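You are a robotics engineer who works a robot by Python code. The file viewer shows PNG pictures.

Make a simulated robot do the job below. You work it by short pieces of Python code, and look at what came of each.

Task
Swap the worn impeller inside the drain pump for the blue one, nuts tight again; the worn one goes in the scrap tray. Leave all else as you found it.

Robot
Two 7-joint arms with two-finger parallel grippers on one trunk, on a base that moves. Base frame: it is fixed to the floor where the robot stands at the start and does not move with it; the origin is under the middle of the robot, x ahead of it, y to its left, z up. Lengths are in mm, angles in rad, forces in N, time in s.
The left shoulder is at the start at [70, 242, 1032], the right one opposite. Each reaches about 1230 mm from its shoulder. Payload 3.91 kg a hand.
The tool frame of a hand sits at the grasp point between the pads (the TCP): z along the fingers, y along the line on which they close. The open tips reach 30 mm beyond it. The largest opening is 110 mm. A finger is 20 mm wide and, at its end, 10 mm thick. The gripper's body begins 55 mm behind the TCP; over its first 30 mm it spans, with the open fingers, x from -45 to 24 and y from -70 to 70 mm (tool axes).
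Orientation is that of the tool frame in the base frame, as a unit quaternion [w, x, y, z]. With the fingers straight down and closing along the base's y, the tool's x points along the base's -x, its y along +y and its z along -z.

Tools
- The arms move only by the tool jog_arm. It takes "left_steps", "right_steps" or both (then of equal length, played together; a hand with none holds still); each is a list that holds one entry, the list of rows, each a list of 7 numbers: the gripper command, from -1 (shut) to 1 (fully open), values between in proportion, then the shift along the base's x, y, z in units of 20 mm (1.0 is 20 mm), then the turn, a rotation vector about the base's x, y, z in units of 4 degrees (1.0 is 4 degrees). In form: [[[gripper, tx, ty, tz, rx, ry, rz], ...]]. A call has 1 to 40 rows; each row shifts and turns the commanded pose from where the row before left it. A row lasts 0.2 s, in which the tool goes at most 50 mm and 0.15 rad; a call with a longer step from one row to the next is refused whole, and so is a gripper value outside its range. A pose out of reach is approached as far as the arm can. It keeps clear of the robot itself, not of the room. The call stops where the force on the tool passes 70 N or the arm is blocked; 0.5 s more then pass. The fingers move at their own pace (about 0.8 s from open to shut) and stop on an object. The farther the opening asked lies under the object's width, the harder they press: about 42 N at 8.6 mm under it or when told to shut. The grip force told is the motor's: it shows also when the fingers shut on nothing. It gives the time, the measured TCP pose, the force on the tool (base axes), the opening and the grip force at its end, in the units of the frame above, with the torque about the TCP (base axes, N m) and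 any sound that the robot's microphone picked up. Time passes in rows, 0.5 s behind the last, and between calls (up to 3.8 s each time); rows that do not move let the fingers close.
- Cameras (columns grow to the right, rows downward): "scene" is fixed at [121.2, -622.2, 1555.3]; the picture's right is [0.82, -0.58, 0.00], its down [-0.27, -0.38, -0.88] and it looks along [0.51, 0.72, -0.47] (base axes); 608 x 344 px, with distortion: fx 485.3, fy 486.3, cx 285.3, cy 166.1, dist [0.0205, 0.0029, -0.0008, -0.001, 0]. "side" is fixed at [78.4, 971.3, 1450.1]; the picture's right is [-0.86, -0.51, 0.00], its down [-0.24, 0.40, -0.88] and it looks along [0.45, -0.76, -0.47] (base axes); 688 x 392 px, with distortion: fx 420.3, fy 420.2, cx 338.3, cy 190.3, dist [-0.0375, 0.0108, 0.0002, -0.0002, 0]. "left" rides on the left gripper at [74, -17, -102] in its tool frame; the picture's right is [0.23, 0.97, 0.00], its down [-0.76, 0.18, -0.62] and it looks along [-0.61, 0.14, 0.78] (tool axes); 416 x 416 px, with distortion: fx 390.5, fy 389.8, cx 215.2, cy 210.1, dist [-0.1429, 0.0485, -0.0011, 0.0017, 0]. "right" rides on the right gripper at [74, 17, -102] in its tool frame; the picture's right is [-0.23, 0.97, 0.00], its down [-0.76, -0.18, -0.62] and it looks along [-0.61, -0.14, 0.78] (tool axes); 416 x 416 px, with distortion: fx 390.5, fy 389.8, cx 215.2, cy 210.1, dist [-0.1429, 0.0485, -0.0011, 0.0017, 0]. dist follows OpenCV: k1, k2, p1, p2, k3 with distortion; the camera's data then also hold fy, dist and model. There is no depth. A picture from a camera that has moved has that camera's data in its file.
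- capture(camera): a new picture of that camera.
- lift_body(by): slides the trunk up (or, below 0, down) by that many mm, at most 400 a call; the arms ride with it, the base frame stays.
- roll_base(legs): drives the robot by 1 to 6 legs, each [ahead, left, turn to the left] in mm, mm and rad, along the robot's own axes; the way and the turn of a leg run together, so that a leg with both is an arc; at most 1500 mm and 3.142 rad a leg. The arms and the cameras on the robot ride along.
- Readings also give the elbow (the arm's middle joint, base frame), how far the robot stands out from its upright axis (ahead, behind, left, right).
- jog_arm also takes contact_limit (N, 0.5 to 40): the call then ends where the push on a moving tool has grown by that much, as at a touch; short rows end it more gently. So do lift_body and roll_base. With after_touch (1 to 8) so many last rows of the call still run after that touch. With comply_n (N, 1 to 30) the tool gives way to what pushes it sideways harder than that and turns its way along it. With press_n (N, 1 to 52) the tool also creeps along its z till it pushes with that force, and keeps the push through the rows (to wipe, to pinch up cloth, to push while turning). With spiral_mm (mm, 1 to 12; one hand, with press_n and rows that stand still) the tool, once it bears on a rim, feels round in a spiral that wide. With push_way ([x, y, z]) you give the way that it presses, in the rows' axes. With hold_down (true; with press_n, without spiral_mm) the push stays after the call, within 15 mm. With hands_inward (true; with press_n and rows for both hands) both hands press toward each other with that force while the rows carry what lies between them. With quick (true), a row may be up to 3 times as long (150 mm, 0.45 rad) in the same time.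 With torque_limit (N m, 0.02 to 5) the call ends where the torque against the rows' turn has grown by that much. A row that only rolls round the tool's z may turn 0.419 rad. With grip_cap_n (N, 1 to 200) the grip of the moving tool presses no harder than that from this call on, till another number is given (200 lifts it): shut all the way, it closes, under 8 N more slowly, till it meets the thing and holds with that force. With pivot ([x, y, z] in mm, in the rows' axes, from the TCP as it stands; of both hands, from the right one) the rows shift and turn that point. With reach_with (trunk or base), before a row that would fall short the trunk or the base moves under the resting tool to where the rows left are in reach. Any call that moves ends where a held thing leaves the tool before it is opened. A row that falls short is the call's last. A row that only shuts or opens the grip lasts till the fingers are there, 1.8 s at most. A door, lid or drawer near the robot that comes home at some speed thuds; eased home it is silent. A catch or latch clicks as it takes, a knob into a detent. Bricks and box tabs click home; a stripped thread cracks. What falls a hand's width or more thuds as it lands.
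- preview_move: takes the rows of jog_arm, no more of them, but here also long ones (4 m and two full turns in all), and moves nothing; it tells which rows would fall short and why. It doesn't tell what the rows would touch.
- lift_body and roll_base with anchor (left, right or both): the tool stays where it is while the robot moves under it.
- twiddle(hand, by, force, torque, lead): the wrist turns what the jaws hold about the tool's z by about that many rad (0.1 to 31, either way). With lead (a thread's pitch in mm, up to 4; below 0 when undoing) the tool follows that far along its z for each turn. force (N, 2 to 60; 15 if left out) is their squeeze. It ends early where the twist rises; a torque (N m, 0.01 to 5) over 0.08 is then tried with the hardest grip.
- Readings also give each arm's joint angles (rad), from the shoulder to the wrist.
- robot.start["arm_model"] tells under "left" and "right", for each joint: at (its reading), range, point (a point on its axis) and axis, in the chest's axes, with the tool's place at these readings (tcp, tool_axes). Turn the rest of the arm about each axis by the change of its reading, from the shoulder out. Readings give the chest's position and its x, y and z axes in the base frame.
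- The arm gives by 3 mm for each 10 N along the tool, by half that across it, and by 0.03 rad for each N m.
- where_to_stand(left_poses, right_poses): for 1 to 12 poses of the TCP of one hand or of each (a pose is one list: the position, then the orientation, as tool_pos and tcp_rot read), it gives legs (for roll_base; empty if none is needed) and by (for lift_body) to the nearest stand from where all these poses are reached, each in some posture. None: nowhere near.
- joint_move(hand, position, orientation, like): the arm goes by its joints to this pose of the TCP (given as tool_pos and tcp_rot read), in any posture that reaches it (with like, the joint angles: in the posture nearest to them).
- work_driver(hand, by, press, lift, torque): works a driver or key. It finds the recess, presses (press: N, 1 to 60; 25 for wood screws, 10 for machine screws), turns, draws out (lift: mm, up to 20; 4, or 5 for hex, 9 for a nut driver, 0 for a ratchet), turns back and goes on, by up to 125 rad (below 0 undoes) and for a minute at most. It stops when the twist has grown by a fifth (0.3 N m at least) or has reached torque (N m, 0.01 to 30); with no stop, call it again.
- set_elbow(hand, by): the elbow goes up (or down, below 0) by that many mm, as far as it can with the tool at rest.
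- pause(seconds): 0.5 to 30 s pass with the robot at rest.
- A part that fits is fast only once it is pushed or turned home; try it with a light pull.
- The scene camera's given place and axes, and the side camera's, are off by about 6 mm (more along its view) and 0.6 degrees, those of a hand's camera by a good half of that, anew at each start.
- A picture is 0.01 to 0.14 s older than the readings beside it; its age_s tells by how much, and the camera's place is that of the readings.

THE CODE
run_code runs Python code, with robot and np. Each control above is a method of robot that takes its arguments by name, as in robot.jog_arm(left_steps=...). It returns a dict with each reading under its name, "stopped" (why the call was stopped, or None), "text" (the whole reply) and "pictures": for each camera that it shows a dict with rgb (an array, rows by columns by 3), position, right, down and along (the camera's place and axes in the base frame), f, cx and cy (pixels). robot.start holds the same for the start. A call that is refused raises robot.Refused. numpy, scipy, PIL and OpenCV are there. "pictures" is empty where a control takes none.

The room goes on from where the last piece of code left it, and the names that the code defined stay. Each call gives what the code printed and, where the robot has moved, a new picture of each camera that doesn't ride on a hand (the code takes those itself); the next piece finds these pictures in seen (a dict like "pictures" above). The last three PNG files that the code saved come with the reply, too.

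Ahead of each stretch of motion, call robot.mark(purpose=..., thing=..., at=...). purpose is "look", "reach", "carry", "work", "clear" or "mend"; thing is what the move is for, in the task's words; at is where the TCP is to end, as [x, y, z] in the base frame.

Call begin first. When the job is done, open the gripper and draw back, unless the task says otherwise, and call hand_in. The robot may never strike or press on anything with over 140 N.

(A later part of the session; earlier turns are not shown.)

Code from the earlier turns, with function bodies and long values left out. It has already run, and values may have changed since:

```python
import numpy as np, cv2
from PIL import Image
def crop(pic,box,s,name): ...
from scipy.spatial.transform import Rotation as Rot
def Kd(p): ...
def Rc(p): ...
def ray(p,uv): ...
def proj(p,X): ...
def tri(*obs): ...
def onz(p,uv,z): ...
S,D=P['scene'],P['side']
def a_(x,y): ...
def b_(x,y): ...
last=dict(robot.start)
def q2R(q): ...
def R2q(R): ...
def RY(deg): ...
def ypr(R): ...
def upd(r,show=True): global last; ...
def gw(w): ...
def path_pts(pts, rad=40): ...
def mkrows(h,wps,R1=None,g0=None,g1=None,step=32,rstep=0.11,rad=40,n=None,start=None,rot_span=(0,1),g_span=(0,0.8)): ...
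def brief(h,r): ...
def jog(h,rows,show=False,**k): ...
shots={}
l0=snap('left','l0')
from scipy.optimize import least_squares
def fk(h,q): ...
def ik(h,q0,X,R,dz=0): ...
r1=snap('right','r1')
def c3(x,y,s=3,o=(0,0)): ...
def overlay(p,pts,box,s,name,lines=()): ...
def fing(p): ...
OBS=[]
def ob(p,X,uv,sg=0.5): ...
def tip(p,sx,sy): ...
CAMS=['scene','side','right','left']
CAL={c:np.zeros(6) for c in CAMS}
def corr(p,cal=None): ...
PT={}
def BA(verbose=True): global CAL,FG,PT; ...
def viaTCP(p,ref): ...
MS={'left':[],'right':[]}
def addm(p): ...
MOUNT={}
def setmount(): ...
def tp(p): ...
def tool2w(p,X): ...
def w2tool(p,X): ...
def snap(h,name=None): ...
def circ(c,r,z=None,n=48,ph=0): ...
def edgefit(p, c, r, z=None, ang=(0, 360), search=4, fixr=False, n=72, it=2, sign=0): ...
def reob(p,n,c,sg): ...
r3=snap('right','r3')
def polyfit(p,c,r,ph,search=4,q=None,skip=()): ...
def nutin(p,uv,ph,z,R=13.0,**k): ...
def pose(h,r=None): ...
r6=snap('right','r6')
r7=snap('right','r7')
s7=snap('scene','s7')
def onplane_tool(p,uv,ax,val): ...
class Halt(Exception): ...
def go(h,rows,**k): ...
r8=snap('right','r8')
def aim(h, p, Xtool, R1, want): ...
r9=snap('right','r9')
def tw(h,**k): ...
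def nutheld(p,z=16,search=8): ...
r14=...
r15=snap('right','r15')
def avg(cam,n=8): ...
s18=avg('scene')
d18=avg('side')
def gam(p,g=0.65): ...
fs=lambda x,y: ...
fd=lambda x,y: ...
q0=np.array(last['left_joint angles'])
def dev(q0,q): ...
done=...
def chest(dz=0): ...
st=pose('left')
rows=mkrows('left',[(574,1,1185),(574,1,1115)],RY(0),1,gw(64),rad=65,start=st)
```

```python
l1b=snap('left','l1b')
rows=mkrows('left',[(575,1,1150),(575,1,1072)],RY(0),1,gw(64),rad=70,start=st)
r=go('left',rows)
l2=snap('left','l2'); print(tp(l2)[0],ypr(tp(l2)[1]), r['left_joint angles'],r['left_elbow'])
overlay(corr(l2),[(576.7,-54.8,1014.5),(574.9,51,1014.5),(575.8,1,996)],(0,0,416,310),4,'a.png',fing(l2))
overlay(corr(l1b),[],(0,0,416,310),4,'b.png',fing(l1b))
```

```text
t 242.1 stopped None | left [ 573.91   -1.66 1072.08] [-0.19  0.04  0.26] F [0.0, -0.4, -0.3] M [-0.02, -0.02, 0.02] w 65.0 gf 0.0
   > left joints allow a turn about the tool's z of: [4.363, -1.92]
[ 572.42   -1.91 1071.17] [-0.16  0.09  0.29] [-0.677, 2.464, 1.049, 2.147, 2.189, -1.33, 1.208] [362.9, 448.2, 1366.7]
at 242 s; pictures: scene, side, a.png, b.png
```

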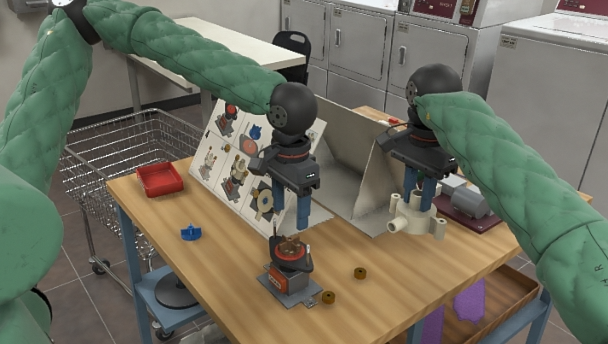

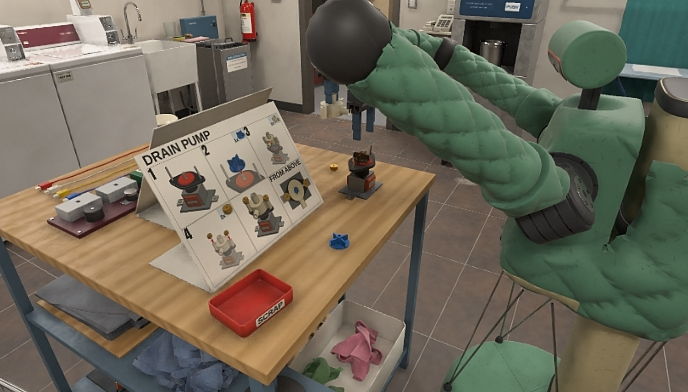

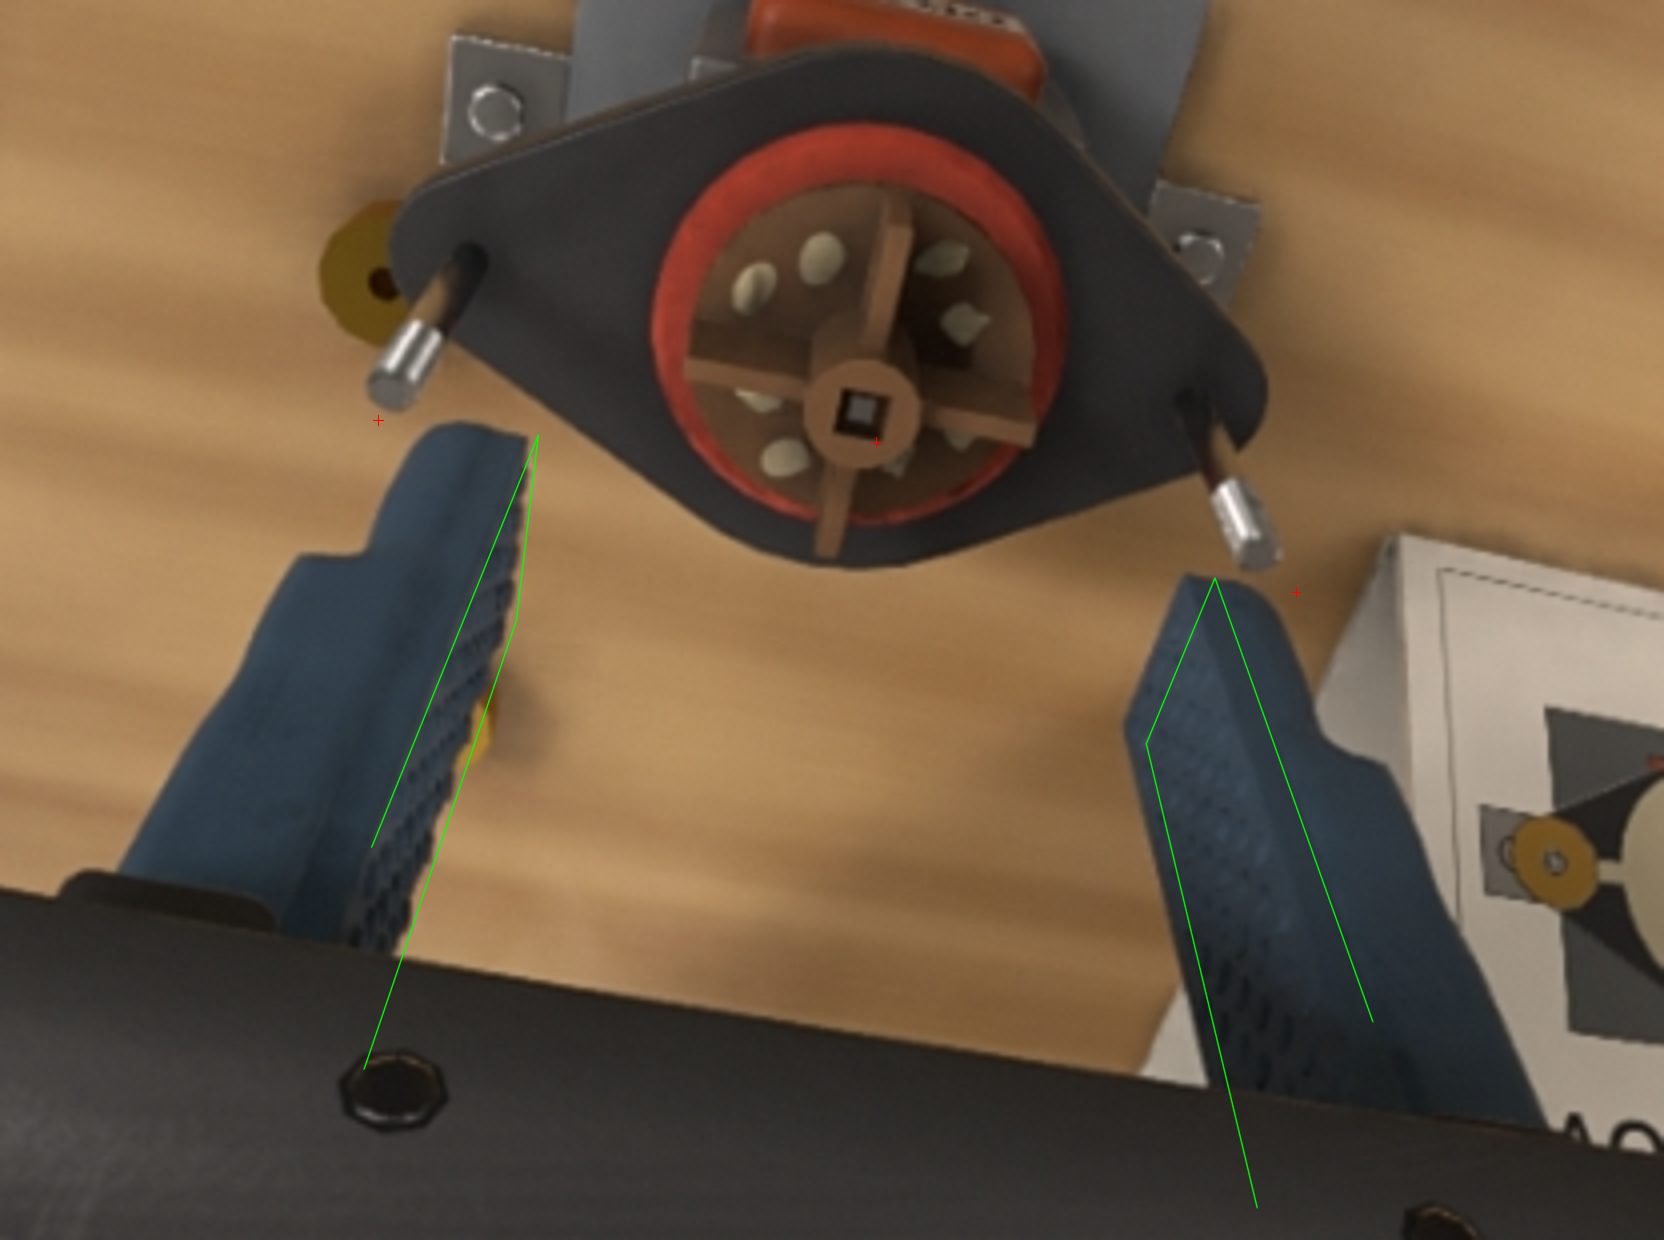

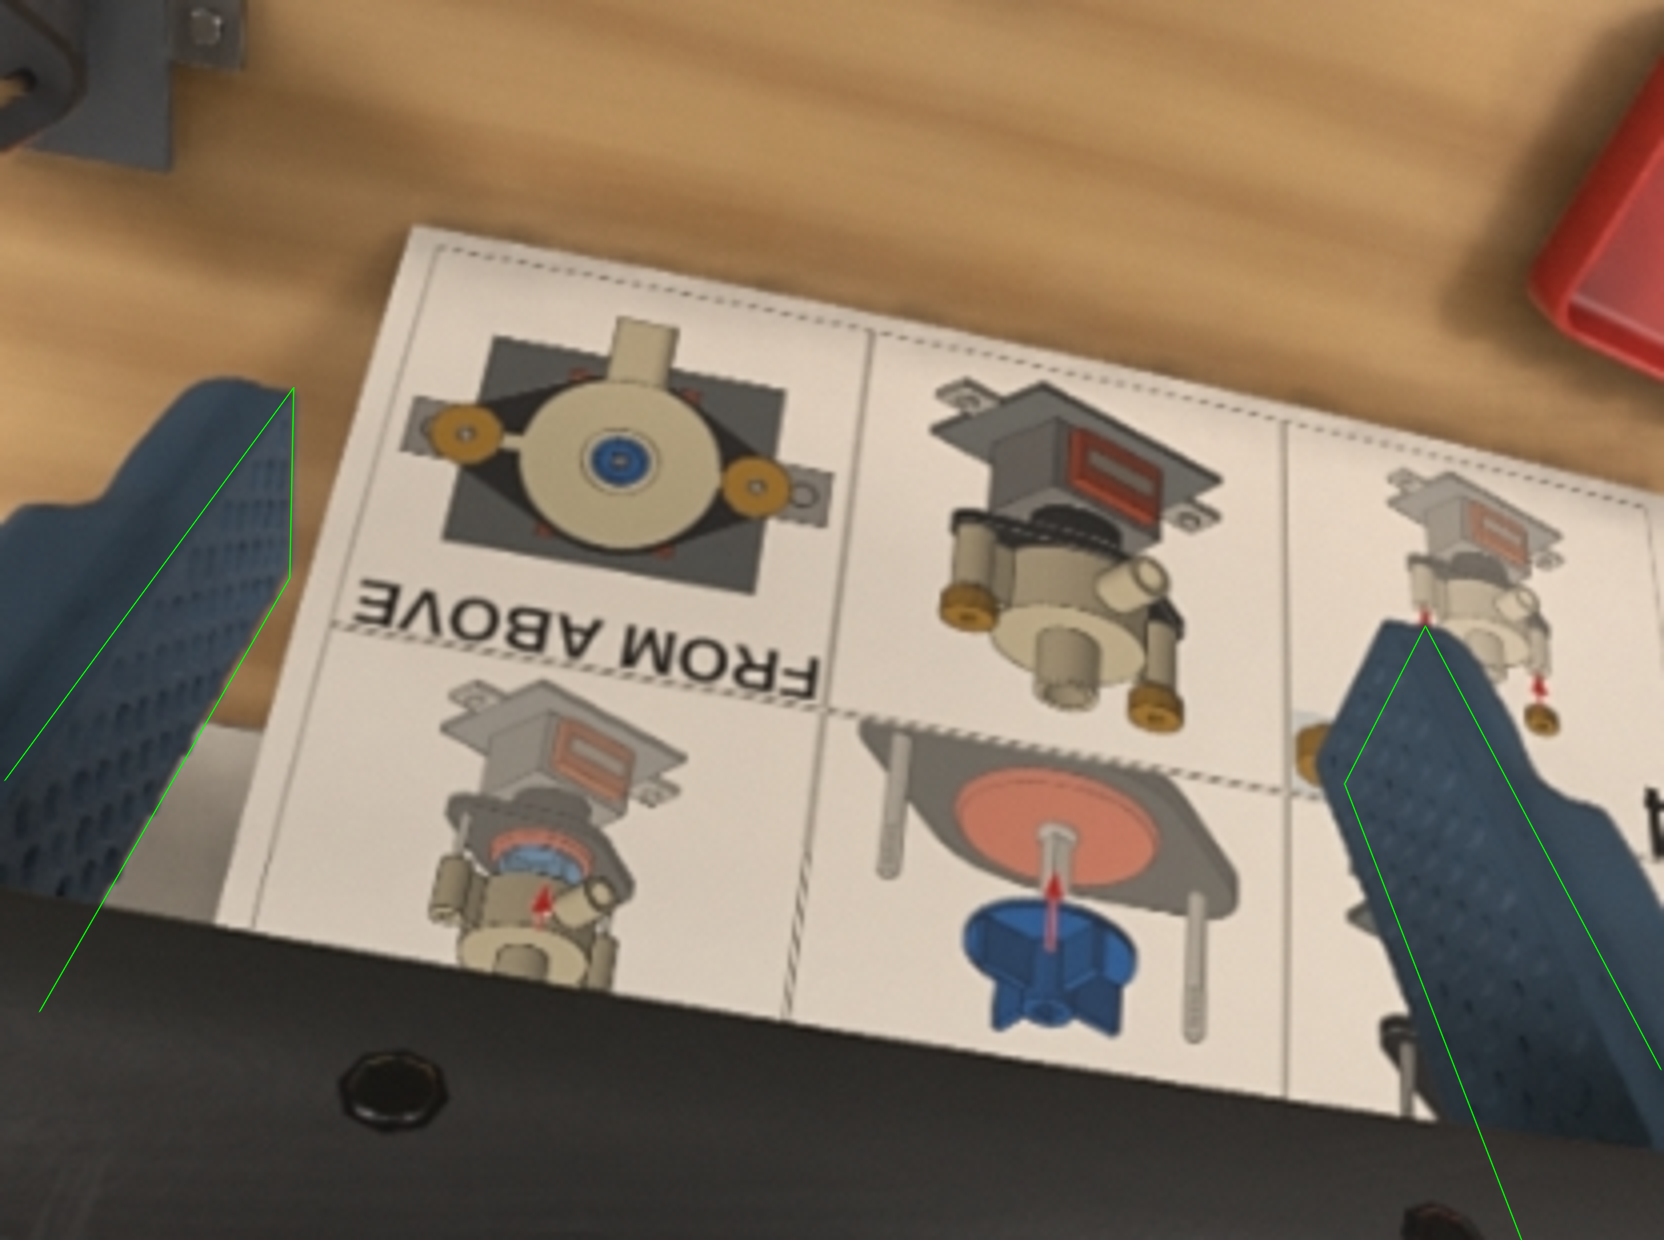

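```python
Lm=[t for _,t,_ in MS['left']]; Rm_=[t for _,t,_ in MS['right']]
print(len(Lm),np.mean(Lm,0),np.std(Lm,0),len(Rm_),np.mean(Rm_,0),np.std(Rm_,0))
T=np.array(Lm+[[74,-17,-102]]*2); MOUNT['left']=(T.mean(0),Rot.concatenate([R for _,_,R in MS['left']]).mean())
LT=[(l2,1,-1,(528,437)),(l2,1,1,(1186,572)),(l2,-1,1,(1123,725)),(l1b,1,-1,(293,391)),(l1b,-1,-1,(292,574)),(l1b,1,1,(1386,618)),(l1b,-1,1,(1315,765))]
for p,sx,sy,uv in LT: ob(p,tip(p,sx,sy),c3(*uv,4),0.5)
BA()
tiles=[]
for p,sx,sy,uv in LT:
    u=np.round(c3(*uv,4)).astype(int); W=tool2w(p,(sx*(10+FG[0]),sy*(p['w']/2+FG[1]),30+FG[2]))
    tiles.append(overlay(corr(p),[W],(u[0]-12,u[1]-12,u[0]+12,u[1]+12),9,None))
Image.fromarray(np.hstack(tiles)).save('b.png')
q=corr(l2)
sR=onz(q,c3(392,390,4),1014.5); sL=onz(q,c3(1258,552,4),1014.5); print(sR,sL,np.linalg.norm(sR-sL))
hub=edgefit(l2,onz(q,c3(861,413,4),996),7,search=2); print(hub,w2tool(l2,hub[0]))
disc=edgefit(l2,[*hub[0][:2],976],23,search=4); print(disc)
red=edgefit(l2,[*hub[0][:2],969],29,search=4); print(red)
for uv in [(686,368),(1034,438),(900,226),(826,556)]:
    X=onz(q,c3(*uv,4),993); d=X-hub[0]; print(X,np.degrees(np.arctan2(d[1],d[0])),np.hypot(d[0],d[1]))
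for uv in [(843,387),(891,397),(880,441),(833,431)]: print(onz(q,c3(*uv,4),996)-hub[0])
overlay(corr(gam(l2,.75)),[],(150,20,280,150),10,'a.png',[circ(k[0],k[1]) for k in (hub,disc,red)])
```

```text
4 [  72.98  -16.7  -101.71] [1.81 0.44 0.83] 19 [  74.14   17.14 -103.55] [0.78 0.89 0.86]
scene [-1.73 -1.97  9.31] [ 0.17  0.21 -0.12]
side [-0.32  0.69 -0.21] [ 0.12 -0.03 -0.12]
right [ 2.37 -0.23  9.39] [-0.51 -0.22 -0.54]
left [ 1.4   2.22 -7.71] [-0.07  0.09  0.33]
finger [-0.24  0.74  0.03]
bnl [531.85  54.03 884.48] [1.32 1.64 1.81]
bnr [532.05 -54.66 885.33] [1.33 1.6  1.92]
cBL [615.46 551.69 886.22] [2.96 3.33 3.29]
cTL [ 763.1   553.66 1145.71] [3.31 3.3  2.53]
imp [489.37 271.18 903.68] [1.49 2.01 1.8 ]
inlet [ 575.78    0.59 1033.97] [0.22 0.24 0.91]
nutL [ 574.92   50.41 1019.48] [0.52 0.59 1.39]
nutR [ 576.7   -54.99 1020.07] [0.16 0.3  0.87]
rms 0.5054257561320594 worst [('left', 'tip', [-0.4, -1.9]), ('right', 'inlet', [-1.0, -1.1]), ('right', 'tip', [1.1, 1.0]), ('left', 'tip', [0.7, 1.2])]
[ 572.9   -53.84 1014.5 ] [ 571.44   48.93 1014.5 ] 102.77726642660087
(array([572.65,   0.47, 996.  ]), 7.36, 0.07, 72) [-0.08  2.   75.59]
(array([572.66,   0.43, 976.  ]), 23.76, 0.14, 62)
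(array([572.72,   0.44, 969.  ]), 29.08, 0.13, 71)
[572.44 -22.05 993.  ] -90.53377795369758 22.526473976486702
[572.15  23.16 993.  ] 91.2520586266601 22.695902554881165
[549.39  -0.06 993.  ] -178.69113354826948 23.26829555217598
[594.74   0.61 993.  ] 0.36696138227641967 22.092779704452266
[-3.08 -3.02  0.  ]
[-3.08  3.09  0.  ]
[2.98 3.1  0.  ]
[ 2.93 -3.    0.  ]
at 242 s; pictures: b.png, a.png
```

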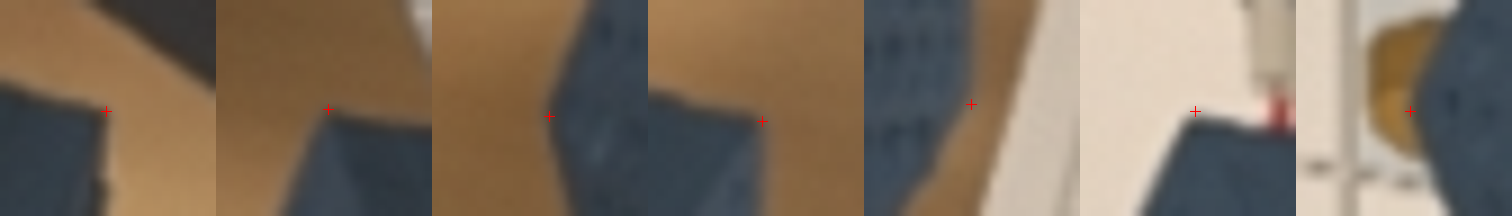

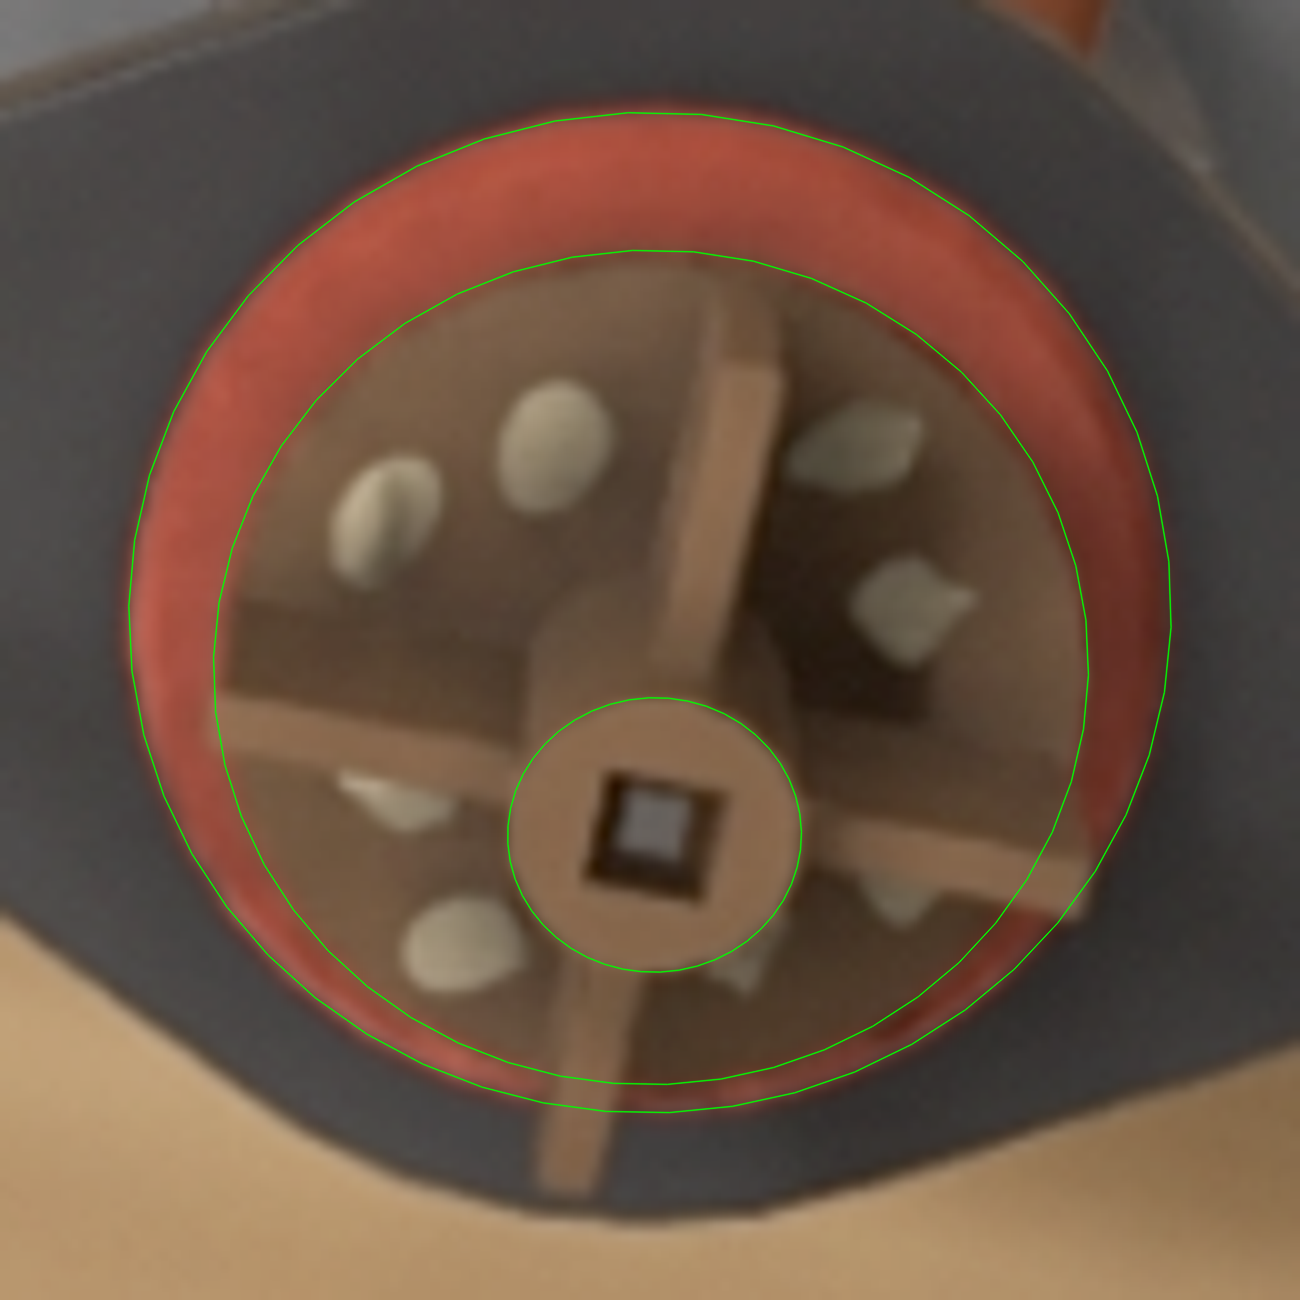

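```python
ob(r1,'boltR',c3(621,81)); ob(r7,'boltR',c3(818,49)); ob(r6,'boltR',c3(54,73,7,(260,0)))
ob(r7,'studR',c3(478,623,7,(270,20))); ob(r6,'studR',c3(445,622,7,(260,0))); ob(r7,'nutF',c3(664,140))
ob(r8,'boltL',c3(535,70,4,(60,0))); ob(r8,'nutL',c3(601,510,4,(60,0)),.3); ob(r9,'boltL',c3(527,146,4,(60,0))); ob(r9,'nutL',c3(616,641,4,(60,0)),.3)
ob(r3,'nutR',c3(608,477,4,(60,40)),.3)
for n,uv in [('studR',(276,735)),('studL',(1429,491)),('boltL',(1295,93)),('nutT',(683,929))]: ob(r15,n,c3(*uv,4))
ob(r15,'inlet',proj(corr(r15),edgefit(r15,onz(corr(r15),c3(849,722,4),1033.5),10.2,search=3,sign=1)[0])[0],.3)
ob(r14,'nutT',c3(601,659,4,(60,0)))
for n,uv in [('boltR',(495,111)),('boltL',(1197,258)),('studR',(391,392)),('studL',(1259,553)),('nutF',(383,283))]: ob(l2,n,c3(*uv,4),.6)
ob(s7,'nutF',c3(707,812,9,(250,205))); ob(s18,'studL',c3(190,50,13,(260,215)),.8); ob(s18,'studR',c3(628,392,13,(260,215)),.8)
ob(l2,'hub',proj(corr(l2),hub[0])[0],.3); ob(s18,'hub',c3(384,312,13,(260,215))); ob(d18,'hub',c3(380,292,13,(333,130)),.8)
for h,sg in (('left',-1),('right',1)):
    T=np.array([t for _,t,_ in MS[h]]); MOUNT[h]=(T.mean(0),Rot.concatenate([R for _,_,R in MS[h]]).mean())
def tp0(p):
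    t,Rm=MOUNT[p['cam']]; R=Rot.from_matrix(Rc(p))*Rm.inv(); t=np.array(p['position'])-R.apply(t)
    return (t+p['tcp'])/2,Rot.concatenate([R,p['R']]).mean()
DP={}
def tp(p,dp=None):
    if 'tp0' not in p: p['tp0']=tp0(p)
    t,R=p['tp0']; d=(DP if dp is None else dp).get(id(p['tcp']))
    return (t,R) if d is None else (t+d[:3],Rot.from_rotvec(d[3:])*R)
def corr(p,cal=None,dp=None):
    d=(cal or CAL)[p['cam']]
    if p['cam'] in MOUNT:
        t,R=tp(p,dp); pos=t+R.apply(MOUNT[p['cam']][0]); R=(R*MOUNT[p['cam']][1]).as_matrix()
    else: pos=np.array(p['position']); R=Rc(p)
    R2=R@Rot.from_rotvec(d[3:]).as_matrix()
    return {**p,'position':pos+R@d[:3],'right':R2[:,0],'down':R2[:,1],'along':R2[:,2]}
def pose(h,r=None): return tp(snap(h))
def BA(verbose=True):
    global CAL,PT,FG,DP
    names=sorted({o[1] for o in OBS if isinstance(o[1],str)})
    sh={id(o[0]['tcp']):o[0] for o in OBS if o[0]['cam'] in MOUNT and isinstance(o[1],str)}; ks=list(sh)
    X0=[PT[n] if n in PT else tri(*[(corr(o[0]),o[2]) for o in OBS if isinstance(o[1],str) and o[1]==n])[0] for n in names]
    m=27+6*len(ks)
    x0=np.r_[np.concatenate([CAL[c] for c in CAMS]),FG,np.zeros(6*len(ks)),np.concatenate(X0)]
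    sg=np.r_[[5,5,10,.008,.008,.008]*2,[3,3,8,.005,.005,.005]*2,0.3,0.5,0.5,[.8,.8,.8,.002,.002,.002]*len(ks)]
    def un(x): return {c:x[6*i:6*i+6] for i,c in enumerate(CAMS)},x[24:27],dict(zip(ks,x[27:m].reshape(-1,6))),dict(zip(names,x[m:].reshape(-1,3)))
    def f(x):
        cal,fg,dp,pts=un(x); cc={}; res=[]
        for p,X,uv,s in OBS:
            if id(p) not in cc: cc[id(p)]=corr(p,cal,dp)
            if isinstance(X,str): W=pts[X]
            else:
                t,R=tp(X[1],dp); W=t+R.apply((X[2]*(10+fg[0]),X[3]*(X[1]['w']/2+fg[1]),30+fg[2]))
            res.append((proj(cc[id(p)],W)[0]-uv)/s)
        con=[(pts['studL'][2]-pts['studR'][2])/.1,(pts['nutL'][2]-pts['nutR'][2])/.1,(pts['boltL'][2]-pts['boltR'][2])/.1,(pts['nutF'][2]-pts['nutT'][2])/.1,*((pts['studL']-pts['nutL'])[:2]/.15),*((pts['studR']-pts['nutR'])[:2]/.15),*((pts['hub']-pts['inlet'])[:2]/.3)]
        return np.r_[np.concatenate(res),x[:m]/sg,con]
    s=least_squares(f,x0,x_scale=np.r_[sg,np.ones(3*len(names))],max_nfev=8); x=s.x
    sd=np.sqrt(np.diag(np.linalg.inv(s.jac.T@s.jac)))
    CAL,FG,DP,PT=un(x)
    if verbose:
        for i,c in enumerate(CAMS): print(c,CAL[c][:3],np.degrees(CAL[c][3:]))
        print('finger',FG)
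        for k in ks: print('  shot',[n for n,v in shots.items() if v is sh[k]],DP[k][:3],np.degrees(DP[k][3:]))
        for n,e in zip(names,sd[m:].reshape(-1,3)): print(n,PT[n],e)
        rr=s.fun[:2*len(OBS)].reshape(-1,2); print('rms',np.sqrt((rr**2).mean()),'worst',[(OBS[i][0]['cam'],OBS[i][1] if isinstance(OBS[i][1],str) else 'tip',rr[i].round(1).tolist()) for i in np.argsort(-np.linalg.norm(rr,axis=1))[:6]])
BA()
print('hub in tool',w2tool(l2,PT['hub']))
```

```text
scene [-1.5  -0.98  7.3 ] [ 0.18  0.21 -0.1 ]
side [ 1.94 -0.24 -0.18] [-0.01 -0.17 -0.07]
right [1.4  0.29 9.73] [-0.23  0.17 -0.37]
left [ 0.74  1.82 -8.19] [-0.15  0.31  0.34]
finger [-0.25  0.77  0.03]
  shot ['r1'] [-0.01 -0.26 -0.91] [0.01 0.   0.02]
  shot ['r2'] [ 0.7   0.43 -0.01] [-0.   -0.01 -0.01]
  shot ['r7'] [-0.25 -0.33 -0.19] [-0.01  0.04 -0.  ]
  shot ['r6'] [0.49 0.01 0.3 ] [-0.04  0.   -0.01]
  shot ['r8'] [-0.07  0.37  0.04] [ 0.02 -0.03 -0.  ]
  shot ['r9'] [-0.    0.22 -0.3 ] [-0.03  0.02  0.  ]
  shot ['r3'] [-0.43 -0.14  0.19] [-0.  0. -0.]
  shot ['r15'] [-0.61 -0.83 -0.08] [-0.01 -0.06 -0.07]
  shot ['r14'] [-0.66  0.11 -0.36] [ 0.  0. -0.]
  shot ['l2'] [0.81 0.3  1.36] [ 0.03 -0.02  0.07]
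bnl [532.08  54.56 882.35] [1.25 1.55 1.62]
bnr [532.48 -54.23 882.84] [1.24 1.47 1.72]
boltL [574.97  68.21 887.2 ] [0.38 0.48 1.39]
boltR [577.05 -65.41 887.21] [0.41 0.43 1.39]
cBL [615.33 552.28 885.24] [2.94 3.26 3.15]
cTL [ 762.98  553.8  1145.23] [3.24 3.24 2.49]
hub [576.14   1.44 994.72] [0.41 0.34 1.07]
imp [489.19 271.72 902.25] [1.43 1.93 1.64]
inlet [ 576.1     1.44 1031.74] [0.33 0.3  0.78]
nutF [610.08 -81.36 895.95] [0.54 0.52 1.35]
nutL [ 575.1    51.32 1017.93] [0.33 0.36 0.74]
nutR [ 577.14  -54.38 1017.92] [0.3  0.33 0.74]
nutT [709.22 -64.84 895.95] [0.97 0.54 1.35]
studL [ 575.1    51.29 1013.22] [0.34 0.37 0.75]
studR [ 577.16  -54.33 1013.23] [0.3  0.33 0.75]
rms 0.4037113607686157 worst [('left', 'tip', [-0.5, -2.1]), ('right', 'tip', [0.9, 1.2]), ('left', 'tip', [0.9, 1.0]), ('left', 'tip', [0.4, 1.0]), ('right', 'studR', [-0.3, -1.0]), ('left', 'studR', [-0.8, 0.7])]
hub in tool [-1.49  2.45 79.  ]
at 242 s; pictures: none, as the robot has not moved
```

```python
st=tp(l2); T=PT['hub']+[0,0,8.5]
rows=mkrows('left',[T+[0,0,48],T],RY(1),gw(64),gw(56),rad=15,step=16,start=st,g_span=(0,0.35),rot_span=(0,0.4))
r=go('left',rows)
l3=snap('left','l3'); q=corr(l3)
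def hubfit(p,z=8.5,search=6,R=7.5):
    W=tool2w(p,[0,0,z]); h=edgefit(p,W,R,search=search); h=edgefit(p,h[0],h[1],search=2); return h
hub=hubfit(l3); print(hub,w2tool(l3,hub[0]))
overlay(corr(gam(l3,.8)),[PT['studL'],PT['studR'],PT['hub'],PT['boltL'],PT['boltR']],(0,0,416,310),4,'a.png',fing(l3)+[circ(hub[0],hub[1])])
```

```text
t 243.8 stopped None | left [ 574.35    1.97 1003.8 ] [ 1.16 -0.11 -0.1 ] F [-0.3, -0.1, 0.1] M [0.03, 0.02, 0.0] w 56.6 gf 0.1
   > left joints allow a turn about the tool's z of: [4.363, -1.745]
(array([575.61,   0.88, 995.3 ]), 7.43, 0.04, 72) [-1.22 -1.1   8.5 ]
at 244 s; pictures: scene, side, a.png
```

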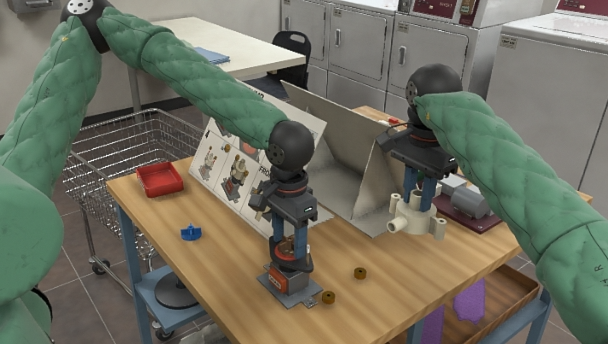

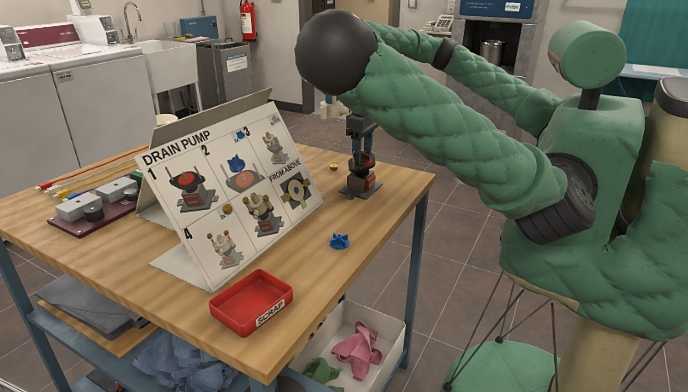

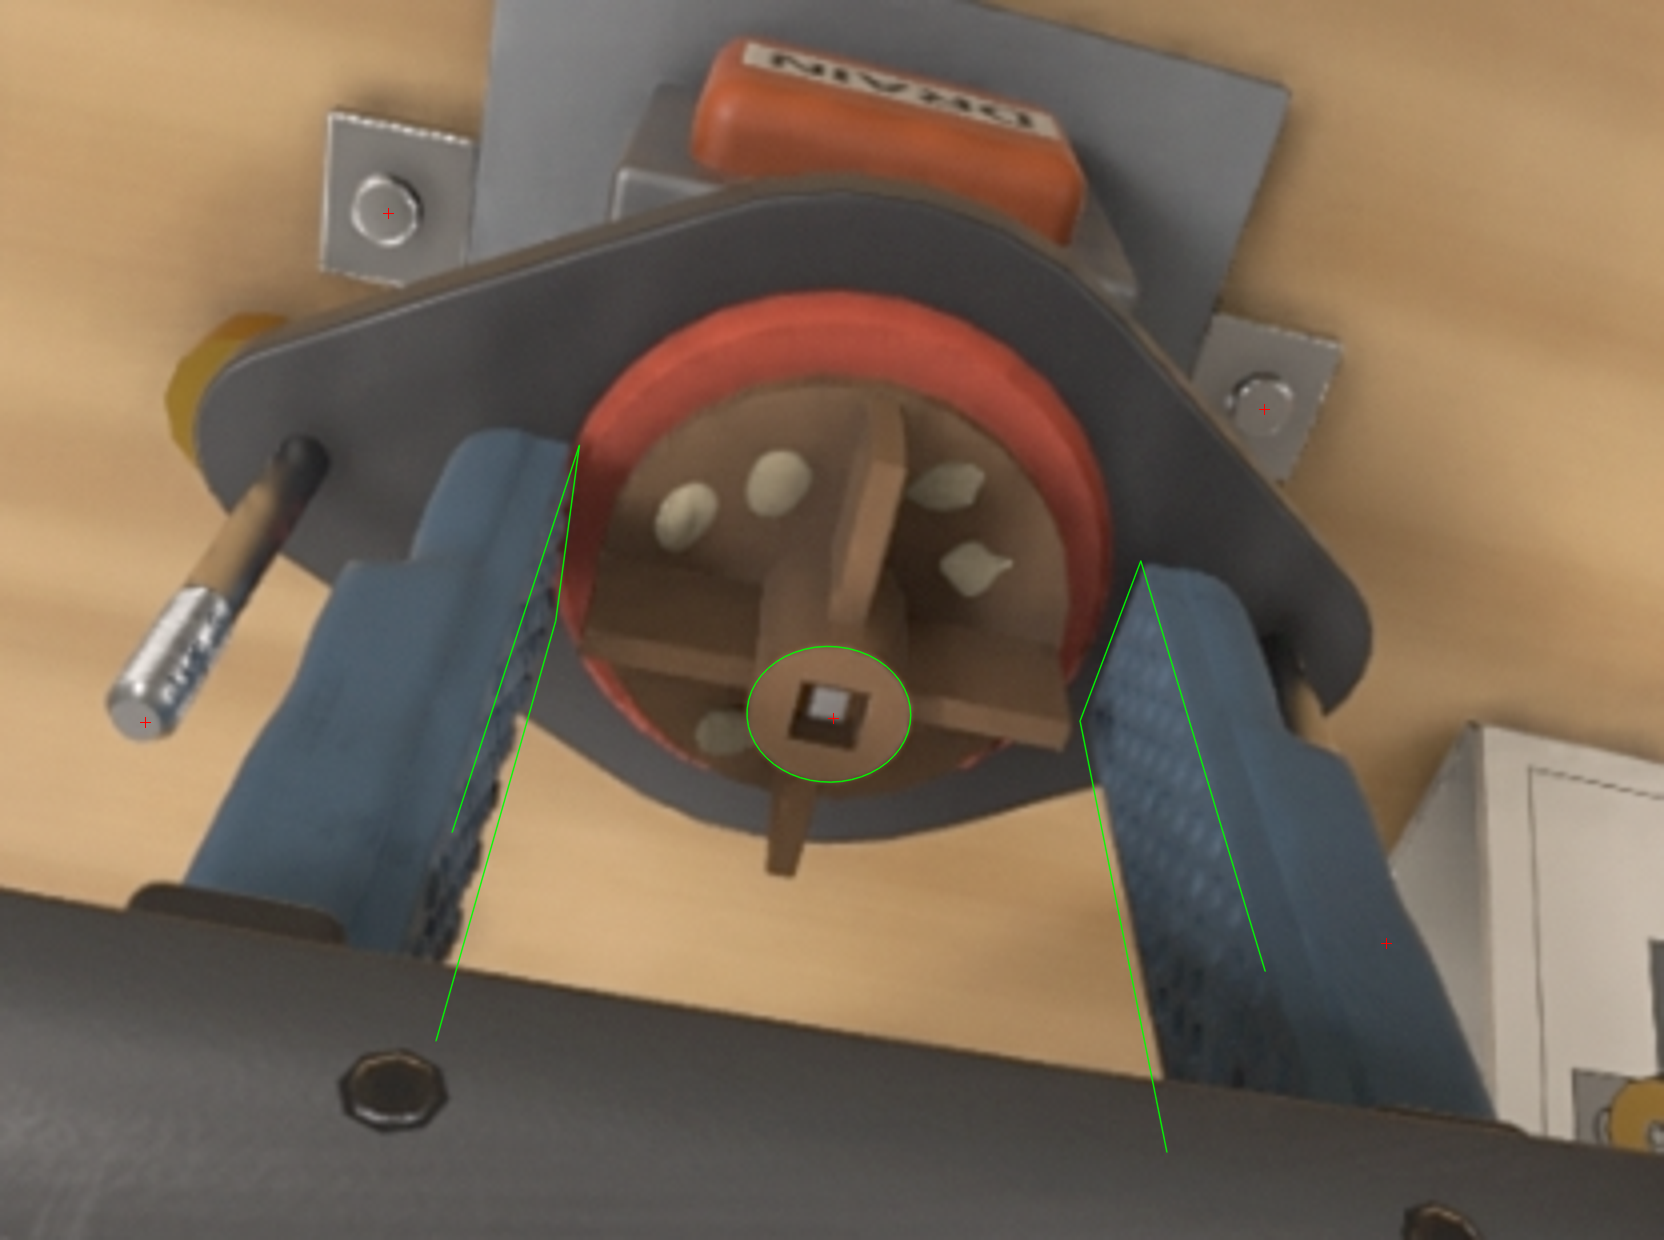

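```python
r=go('left',[[gw(50),1.5/20,-1.05/20,0,0,0,0],[-1,0,0,0,0,0,0]],grip_cap_n=32)
l4=snap('left','l4'); hub4=hubfit(l4,9); print(hub4,w2tool(l4,hub4[0]))
robot.mark(purpose='work',thing='pull the worn impeller off its shaft',at=[576,1,1031])
r=go('left',[[-1,0,0,d/20,0,0,0] for d in [2,3,3,4,4,4,4,4]],contact_limit=35)
l5=snap('left','l5'); hub5=hubfit(l5,9); print(hub5,w2tool(l5,hub5[0])); s5=snap('scene')
Image.fromarray(np.hstack([gam(l4,.8)['rgb'][:300],gam(l5,.8)['rgb'][:300]])).resize((1664,600),Image.BICUBIC).save('a.png')
crop(gam(s5,.8),(245,195,345,300),8,'b.png')
```

```text
t 244.6 stopped None | left [ 575.8     0.34 1003.58] [ 1.06  0.13 -0.17] F [-0.9, -0.3, 0.1] M [0.01, 0.01, 0.01] w 46.4 gf 28.4
   > left joints allow a turn about the tool's z of: [4.363, -1.745]
(array([575.04,   0.17, 994.58]), 7.41, 0.07, 72) [ 0.74 -0.13  9.  ]
t 246.6 stopped None | left [ 575.06    2.44 1032.04] [ 1.1   0.03 -0.23] F [-0.3, 0.2, 0.2] M [0.02, 0.02, 0.0] w 46.3 gf 28.2
   > left joints allow a turn about the tool's z of: [4.363, -1.745]
(array([ 574.32,    2.21, 1023.04]), 7.43, 0.05, 72) [ 0.74 -0.18  9.  ]
at 247 s; pictures: scene, side, a.png, b.png
```

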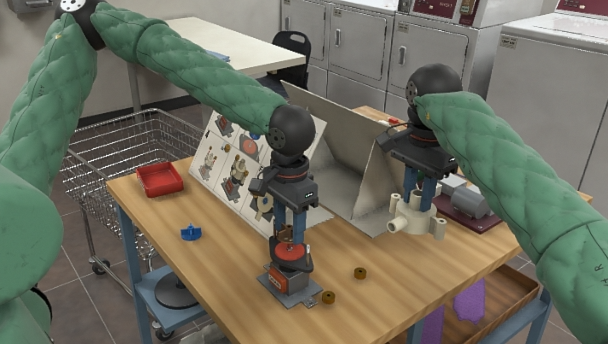

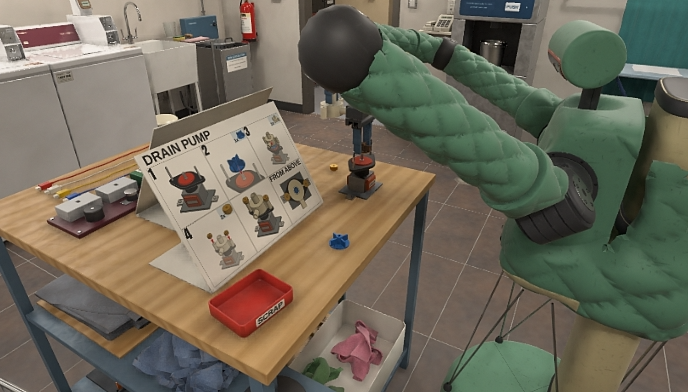

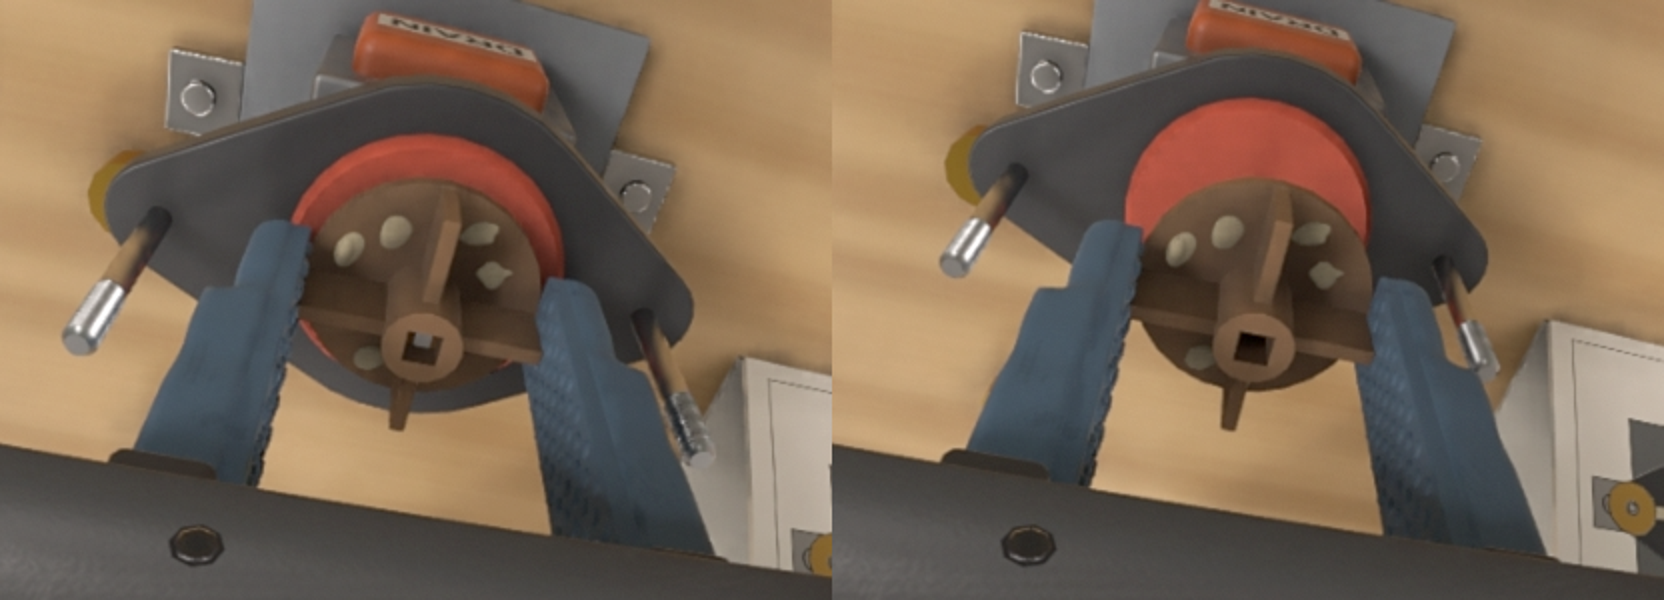

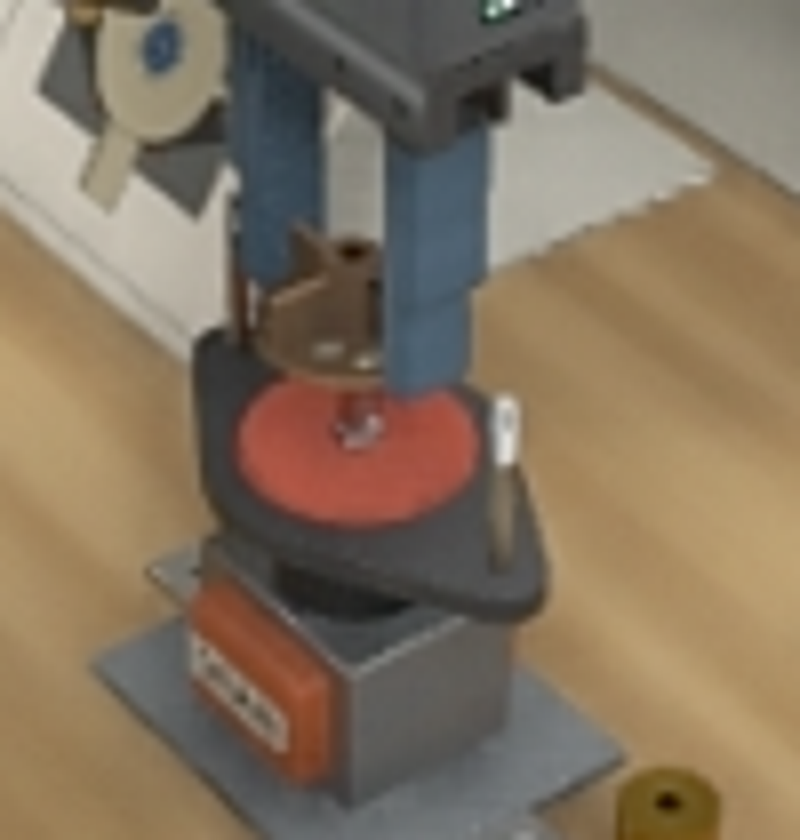

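```python
cs=[tri((corr(S),a),(corr(D),b)) for a,b in [((136,168),(243,324)),((170,162),(208,299)),((182,179),(259,269)),((146,189),(293,288))]]
print(cs); TR=np.mean([c[0] for c in cs],0); print(TR)
robot.mark(purpose='carry',thing='worn impeller, into the scrap tray',at=[float(TR[0]),float(TR[1]),915])
st=pose('left'); p0=st[0]
rows=mkrows('left',[(p0[0],p0[1],1085),(TR[0],TR[1],1050),(TR[0],TR[1],924)],RY(-12),-1,-1,rad=[28,85],step=36,start=st,rot_span=(0.15,0.85))
pv=robot.preview_move(left_steps=[rows])['text']; print(pv)
assert pv.startswith('every')
r=go('left',rows)
l6=snap('left','l6'); crop(gam(l6,.8),(0,0,416,310),3,'a.png')
```

```text
[(array([483.8, 603.6, 914.9]), [0.6, 0.6]), (array([579.9, 589.6, 913. ]), [1.4, 1.4]), (array([560.5, 472.3, 913.6]), [2.2, 2.2]), (array([465.9, 483. , 911.7]), [0.3, 0.3])]
[522.52 537.12 913.3 ]
every row is in reach
t 252.4 stopped None | left [523.62 536.82 922.34] [-11.92   0.3   -0.01] F [-0.1, 0.5, 1.1] M [-0.01, 0.03, -0.01] w 46.3 gf 28.2
   > left joints allow a turn about the tool's z of: [3.142, -2.793]
at 252 s; pictures: scene, side, a.png
```

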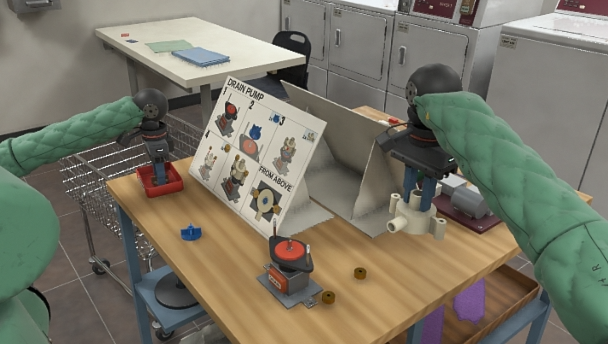

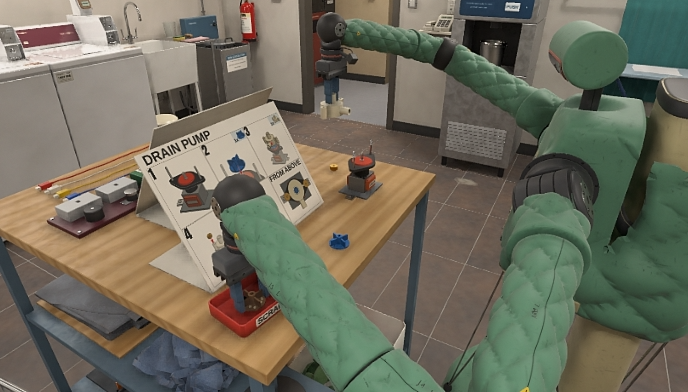

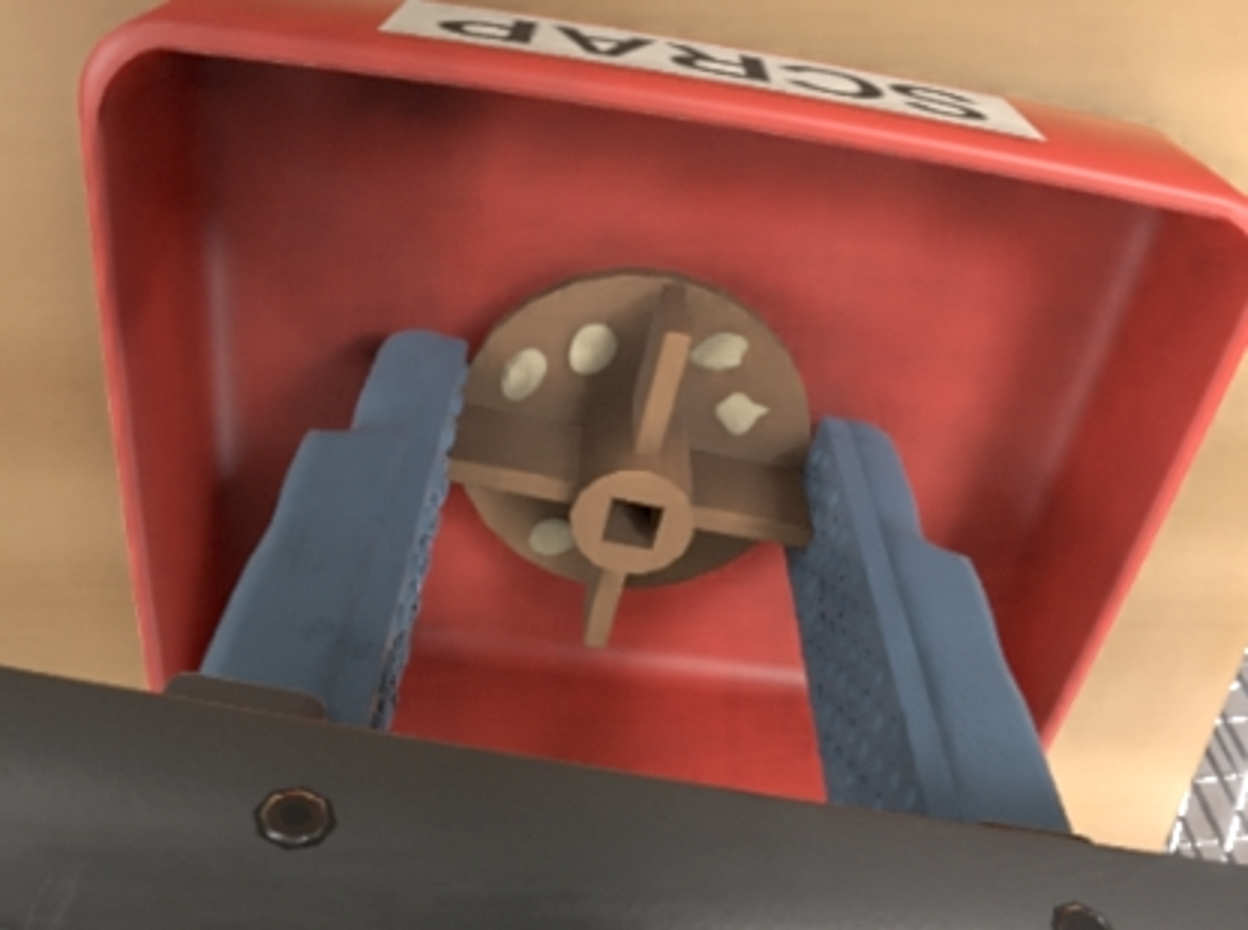

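```python
r=go('left',[[-1,0,0,-0.1,0,0,0]]*9,contact_limit=3.5)
if r['stopped'] and 'left the tool' not in r['stopped']:
    robot.mark(purpose='clear',thing='worn impeller in the scrap tray',at=[523,537,914])
    r=go('left',[[gw(62),0,0,0,0,0,0]])
print(r['left_joint angles'],r['left_elbow'],r['chest position'])
st=pose('left'); p0=st[0]; Bp=PT['imp']
rows=mkrows('left',[(p0[0],p0[1],1000),(Bp[0],Bp[1],1000),(Bp[0],Bp[1],950)],RY(-24),gw(62),gw(62),rad=[45,45],start=st,rot_span=(0.2,0.85))
print(robot.preview_move(left_steps=[rows+[[0,0,0,-2,0,0,0],[0,0,0,7,0,0,0],[0,87/20,-270/20,0,0,0,6],[0,0,0,-2.5,0,0,0]]])['text'])
q=np.array(r['left_joint angles'])
for X in [(523,537,1000),(505,400,1000),(489,272,1000),(489,272,912),(489,272,1050),(530,140,1060),(576,1,1060),(576,1,1003)]:
    q,e,el=ik('left',q,np.array(X),RY(-12)); print(X,q,round(e,1),el.round())
```

```text
t 254.0 stopped stopped in row 6 (left hand): the force on the tool changed by as much as was asked; the commanded pose now lies on the row's line, as far along as the tool got | left [522.7  536.53 915.02] [-11.86   0.31  -0.02] F [0.1, -0.7, -0.6] M [0.02, -0.01, 0.03] w 46.3 gf 28.4
   > left joints allow a turn about the tool's z of: [3.142, -2.793]
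   > stopped in row 6 (left hand): the force on the tool changed by as much as was asked; the commanded pose now lies on the row's line, as far along as the tool got
t 254.7 stopped None | left [522.34 536.34 915.03] [-11.85   0.34  -0.04] F [-0.1, -0.1, 0.4] M [0.0, 0.01, 0.01] w 62.3 gf 0.0
   > left joints allow a turn about the tool's z of: [3.142, -2.793]
[-0.52, 1.393, 0.794, 2.049, 1.552, -1.878, 0.157] [55.4, 668.5, 959.8] [7.3, -106.6, 1033.6]
every row is in reach
(523, 537, 1000) [-0.47  1.48  0.85  2.    1.65 -1.95  0.18] 0.0 [  81.  676. 1000.]
(505, 400, 1000) [-0.49  1.59  0.83  2.21  1.79 -1.83  0.47] 0.0 [ 110.  676. 1054.]
(489, 272, 1000) [-0.55  1.8   0.85  2.36  1.91 -1.63  0.74] 0.0 [ 170.  656. 1148.]
(489, 272, 912) [-0.66  1.77  0.77  2.4   1.75 -1.52  0.75] 0.0 [ 173.  660. 1122.]
(489, 272, 1050) [-0.5   1.83  0.9   2.32  2.   -1.69  0.73] 0.0 [ 170.  651. 1167.]
(530, 140, 1060) [-0.62  2.16  0.98  2.27  2.09 -1.47  0.89] 0.0 [ 276.  570. 1283.]
(576, 1, 1060) [-0.73  2.46  1.07  2.14  2.15 -1.33  1.01] 0.0 [ 379.  451. 1348.]
(576, 1, 1003) [-0.79  2.47  1.02  2.18  2.07 -1.26  1.05] 0.0 [ 398.  448. 1331.]
at 255 s; pictures: scene, side
```

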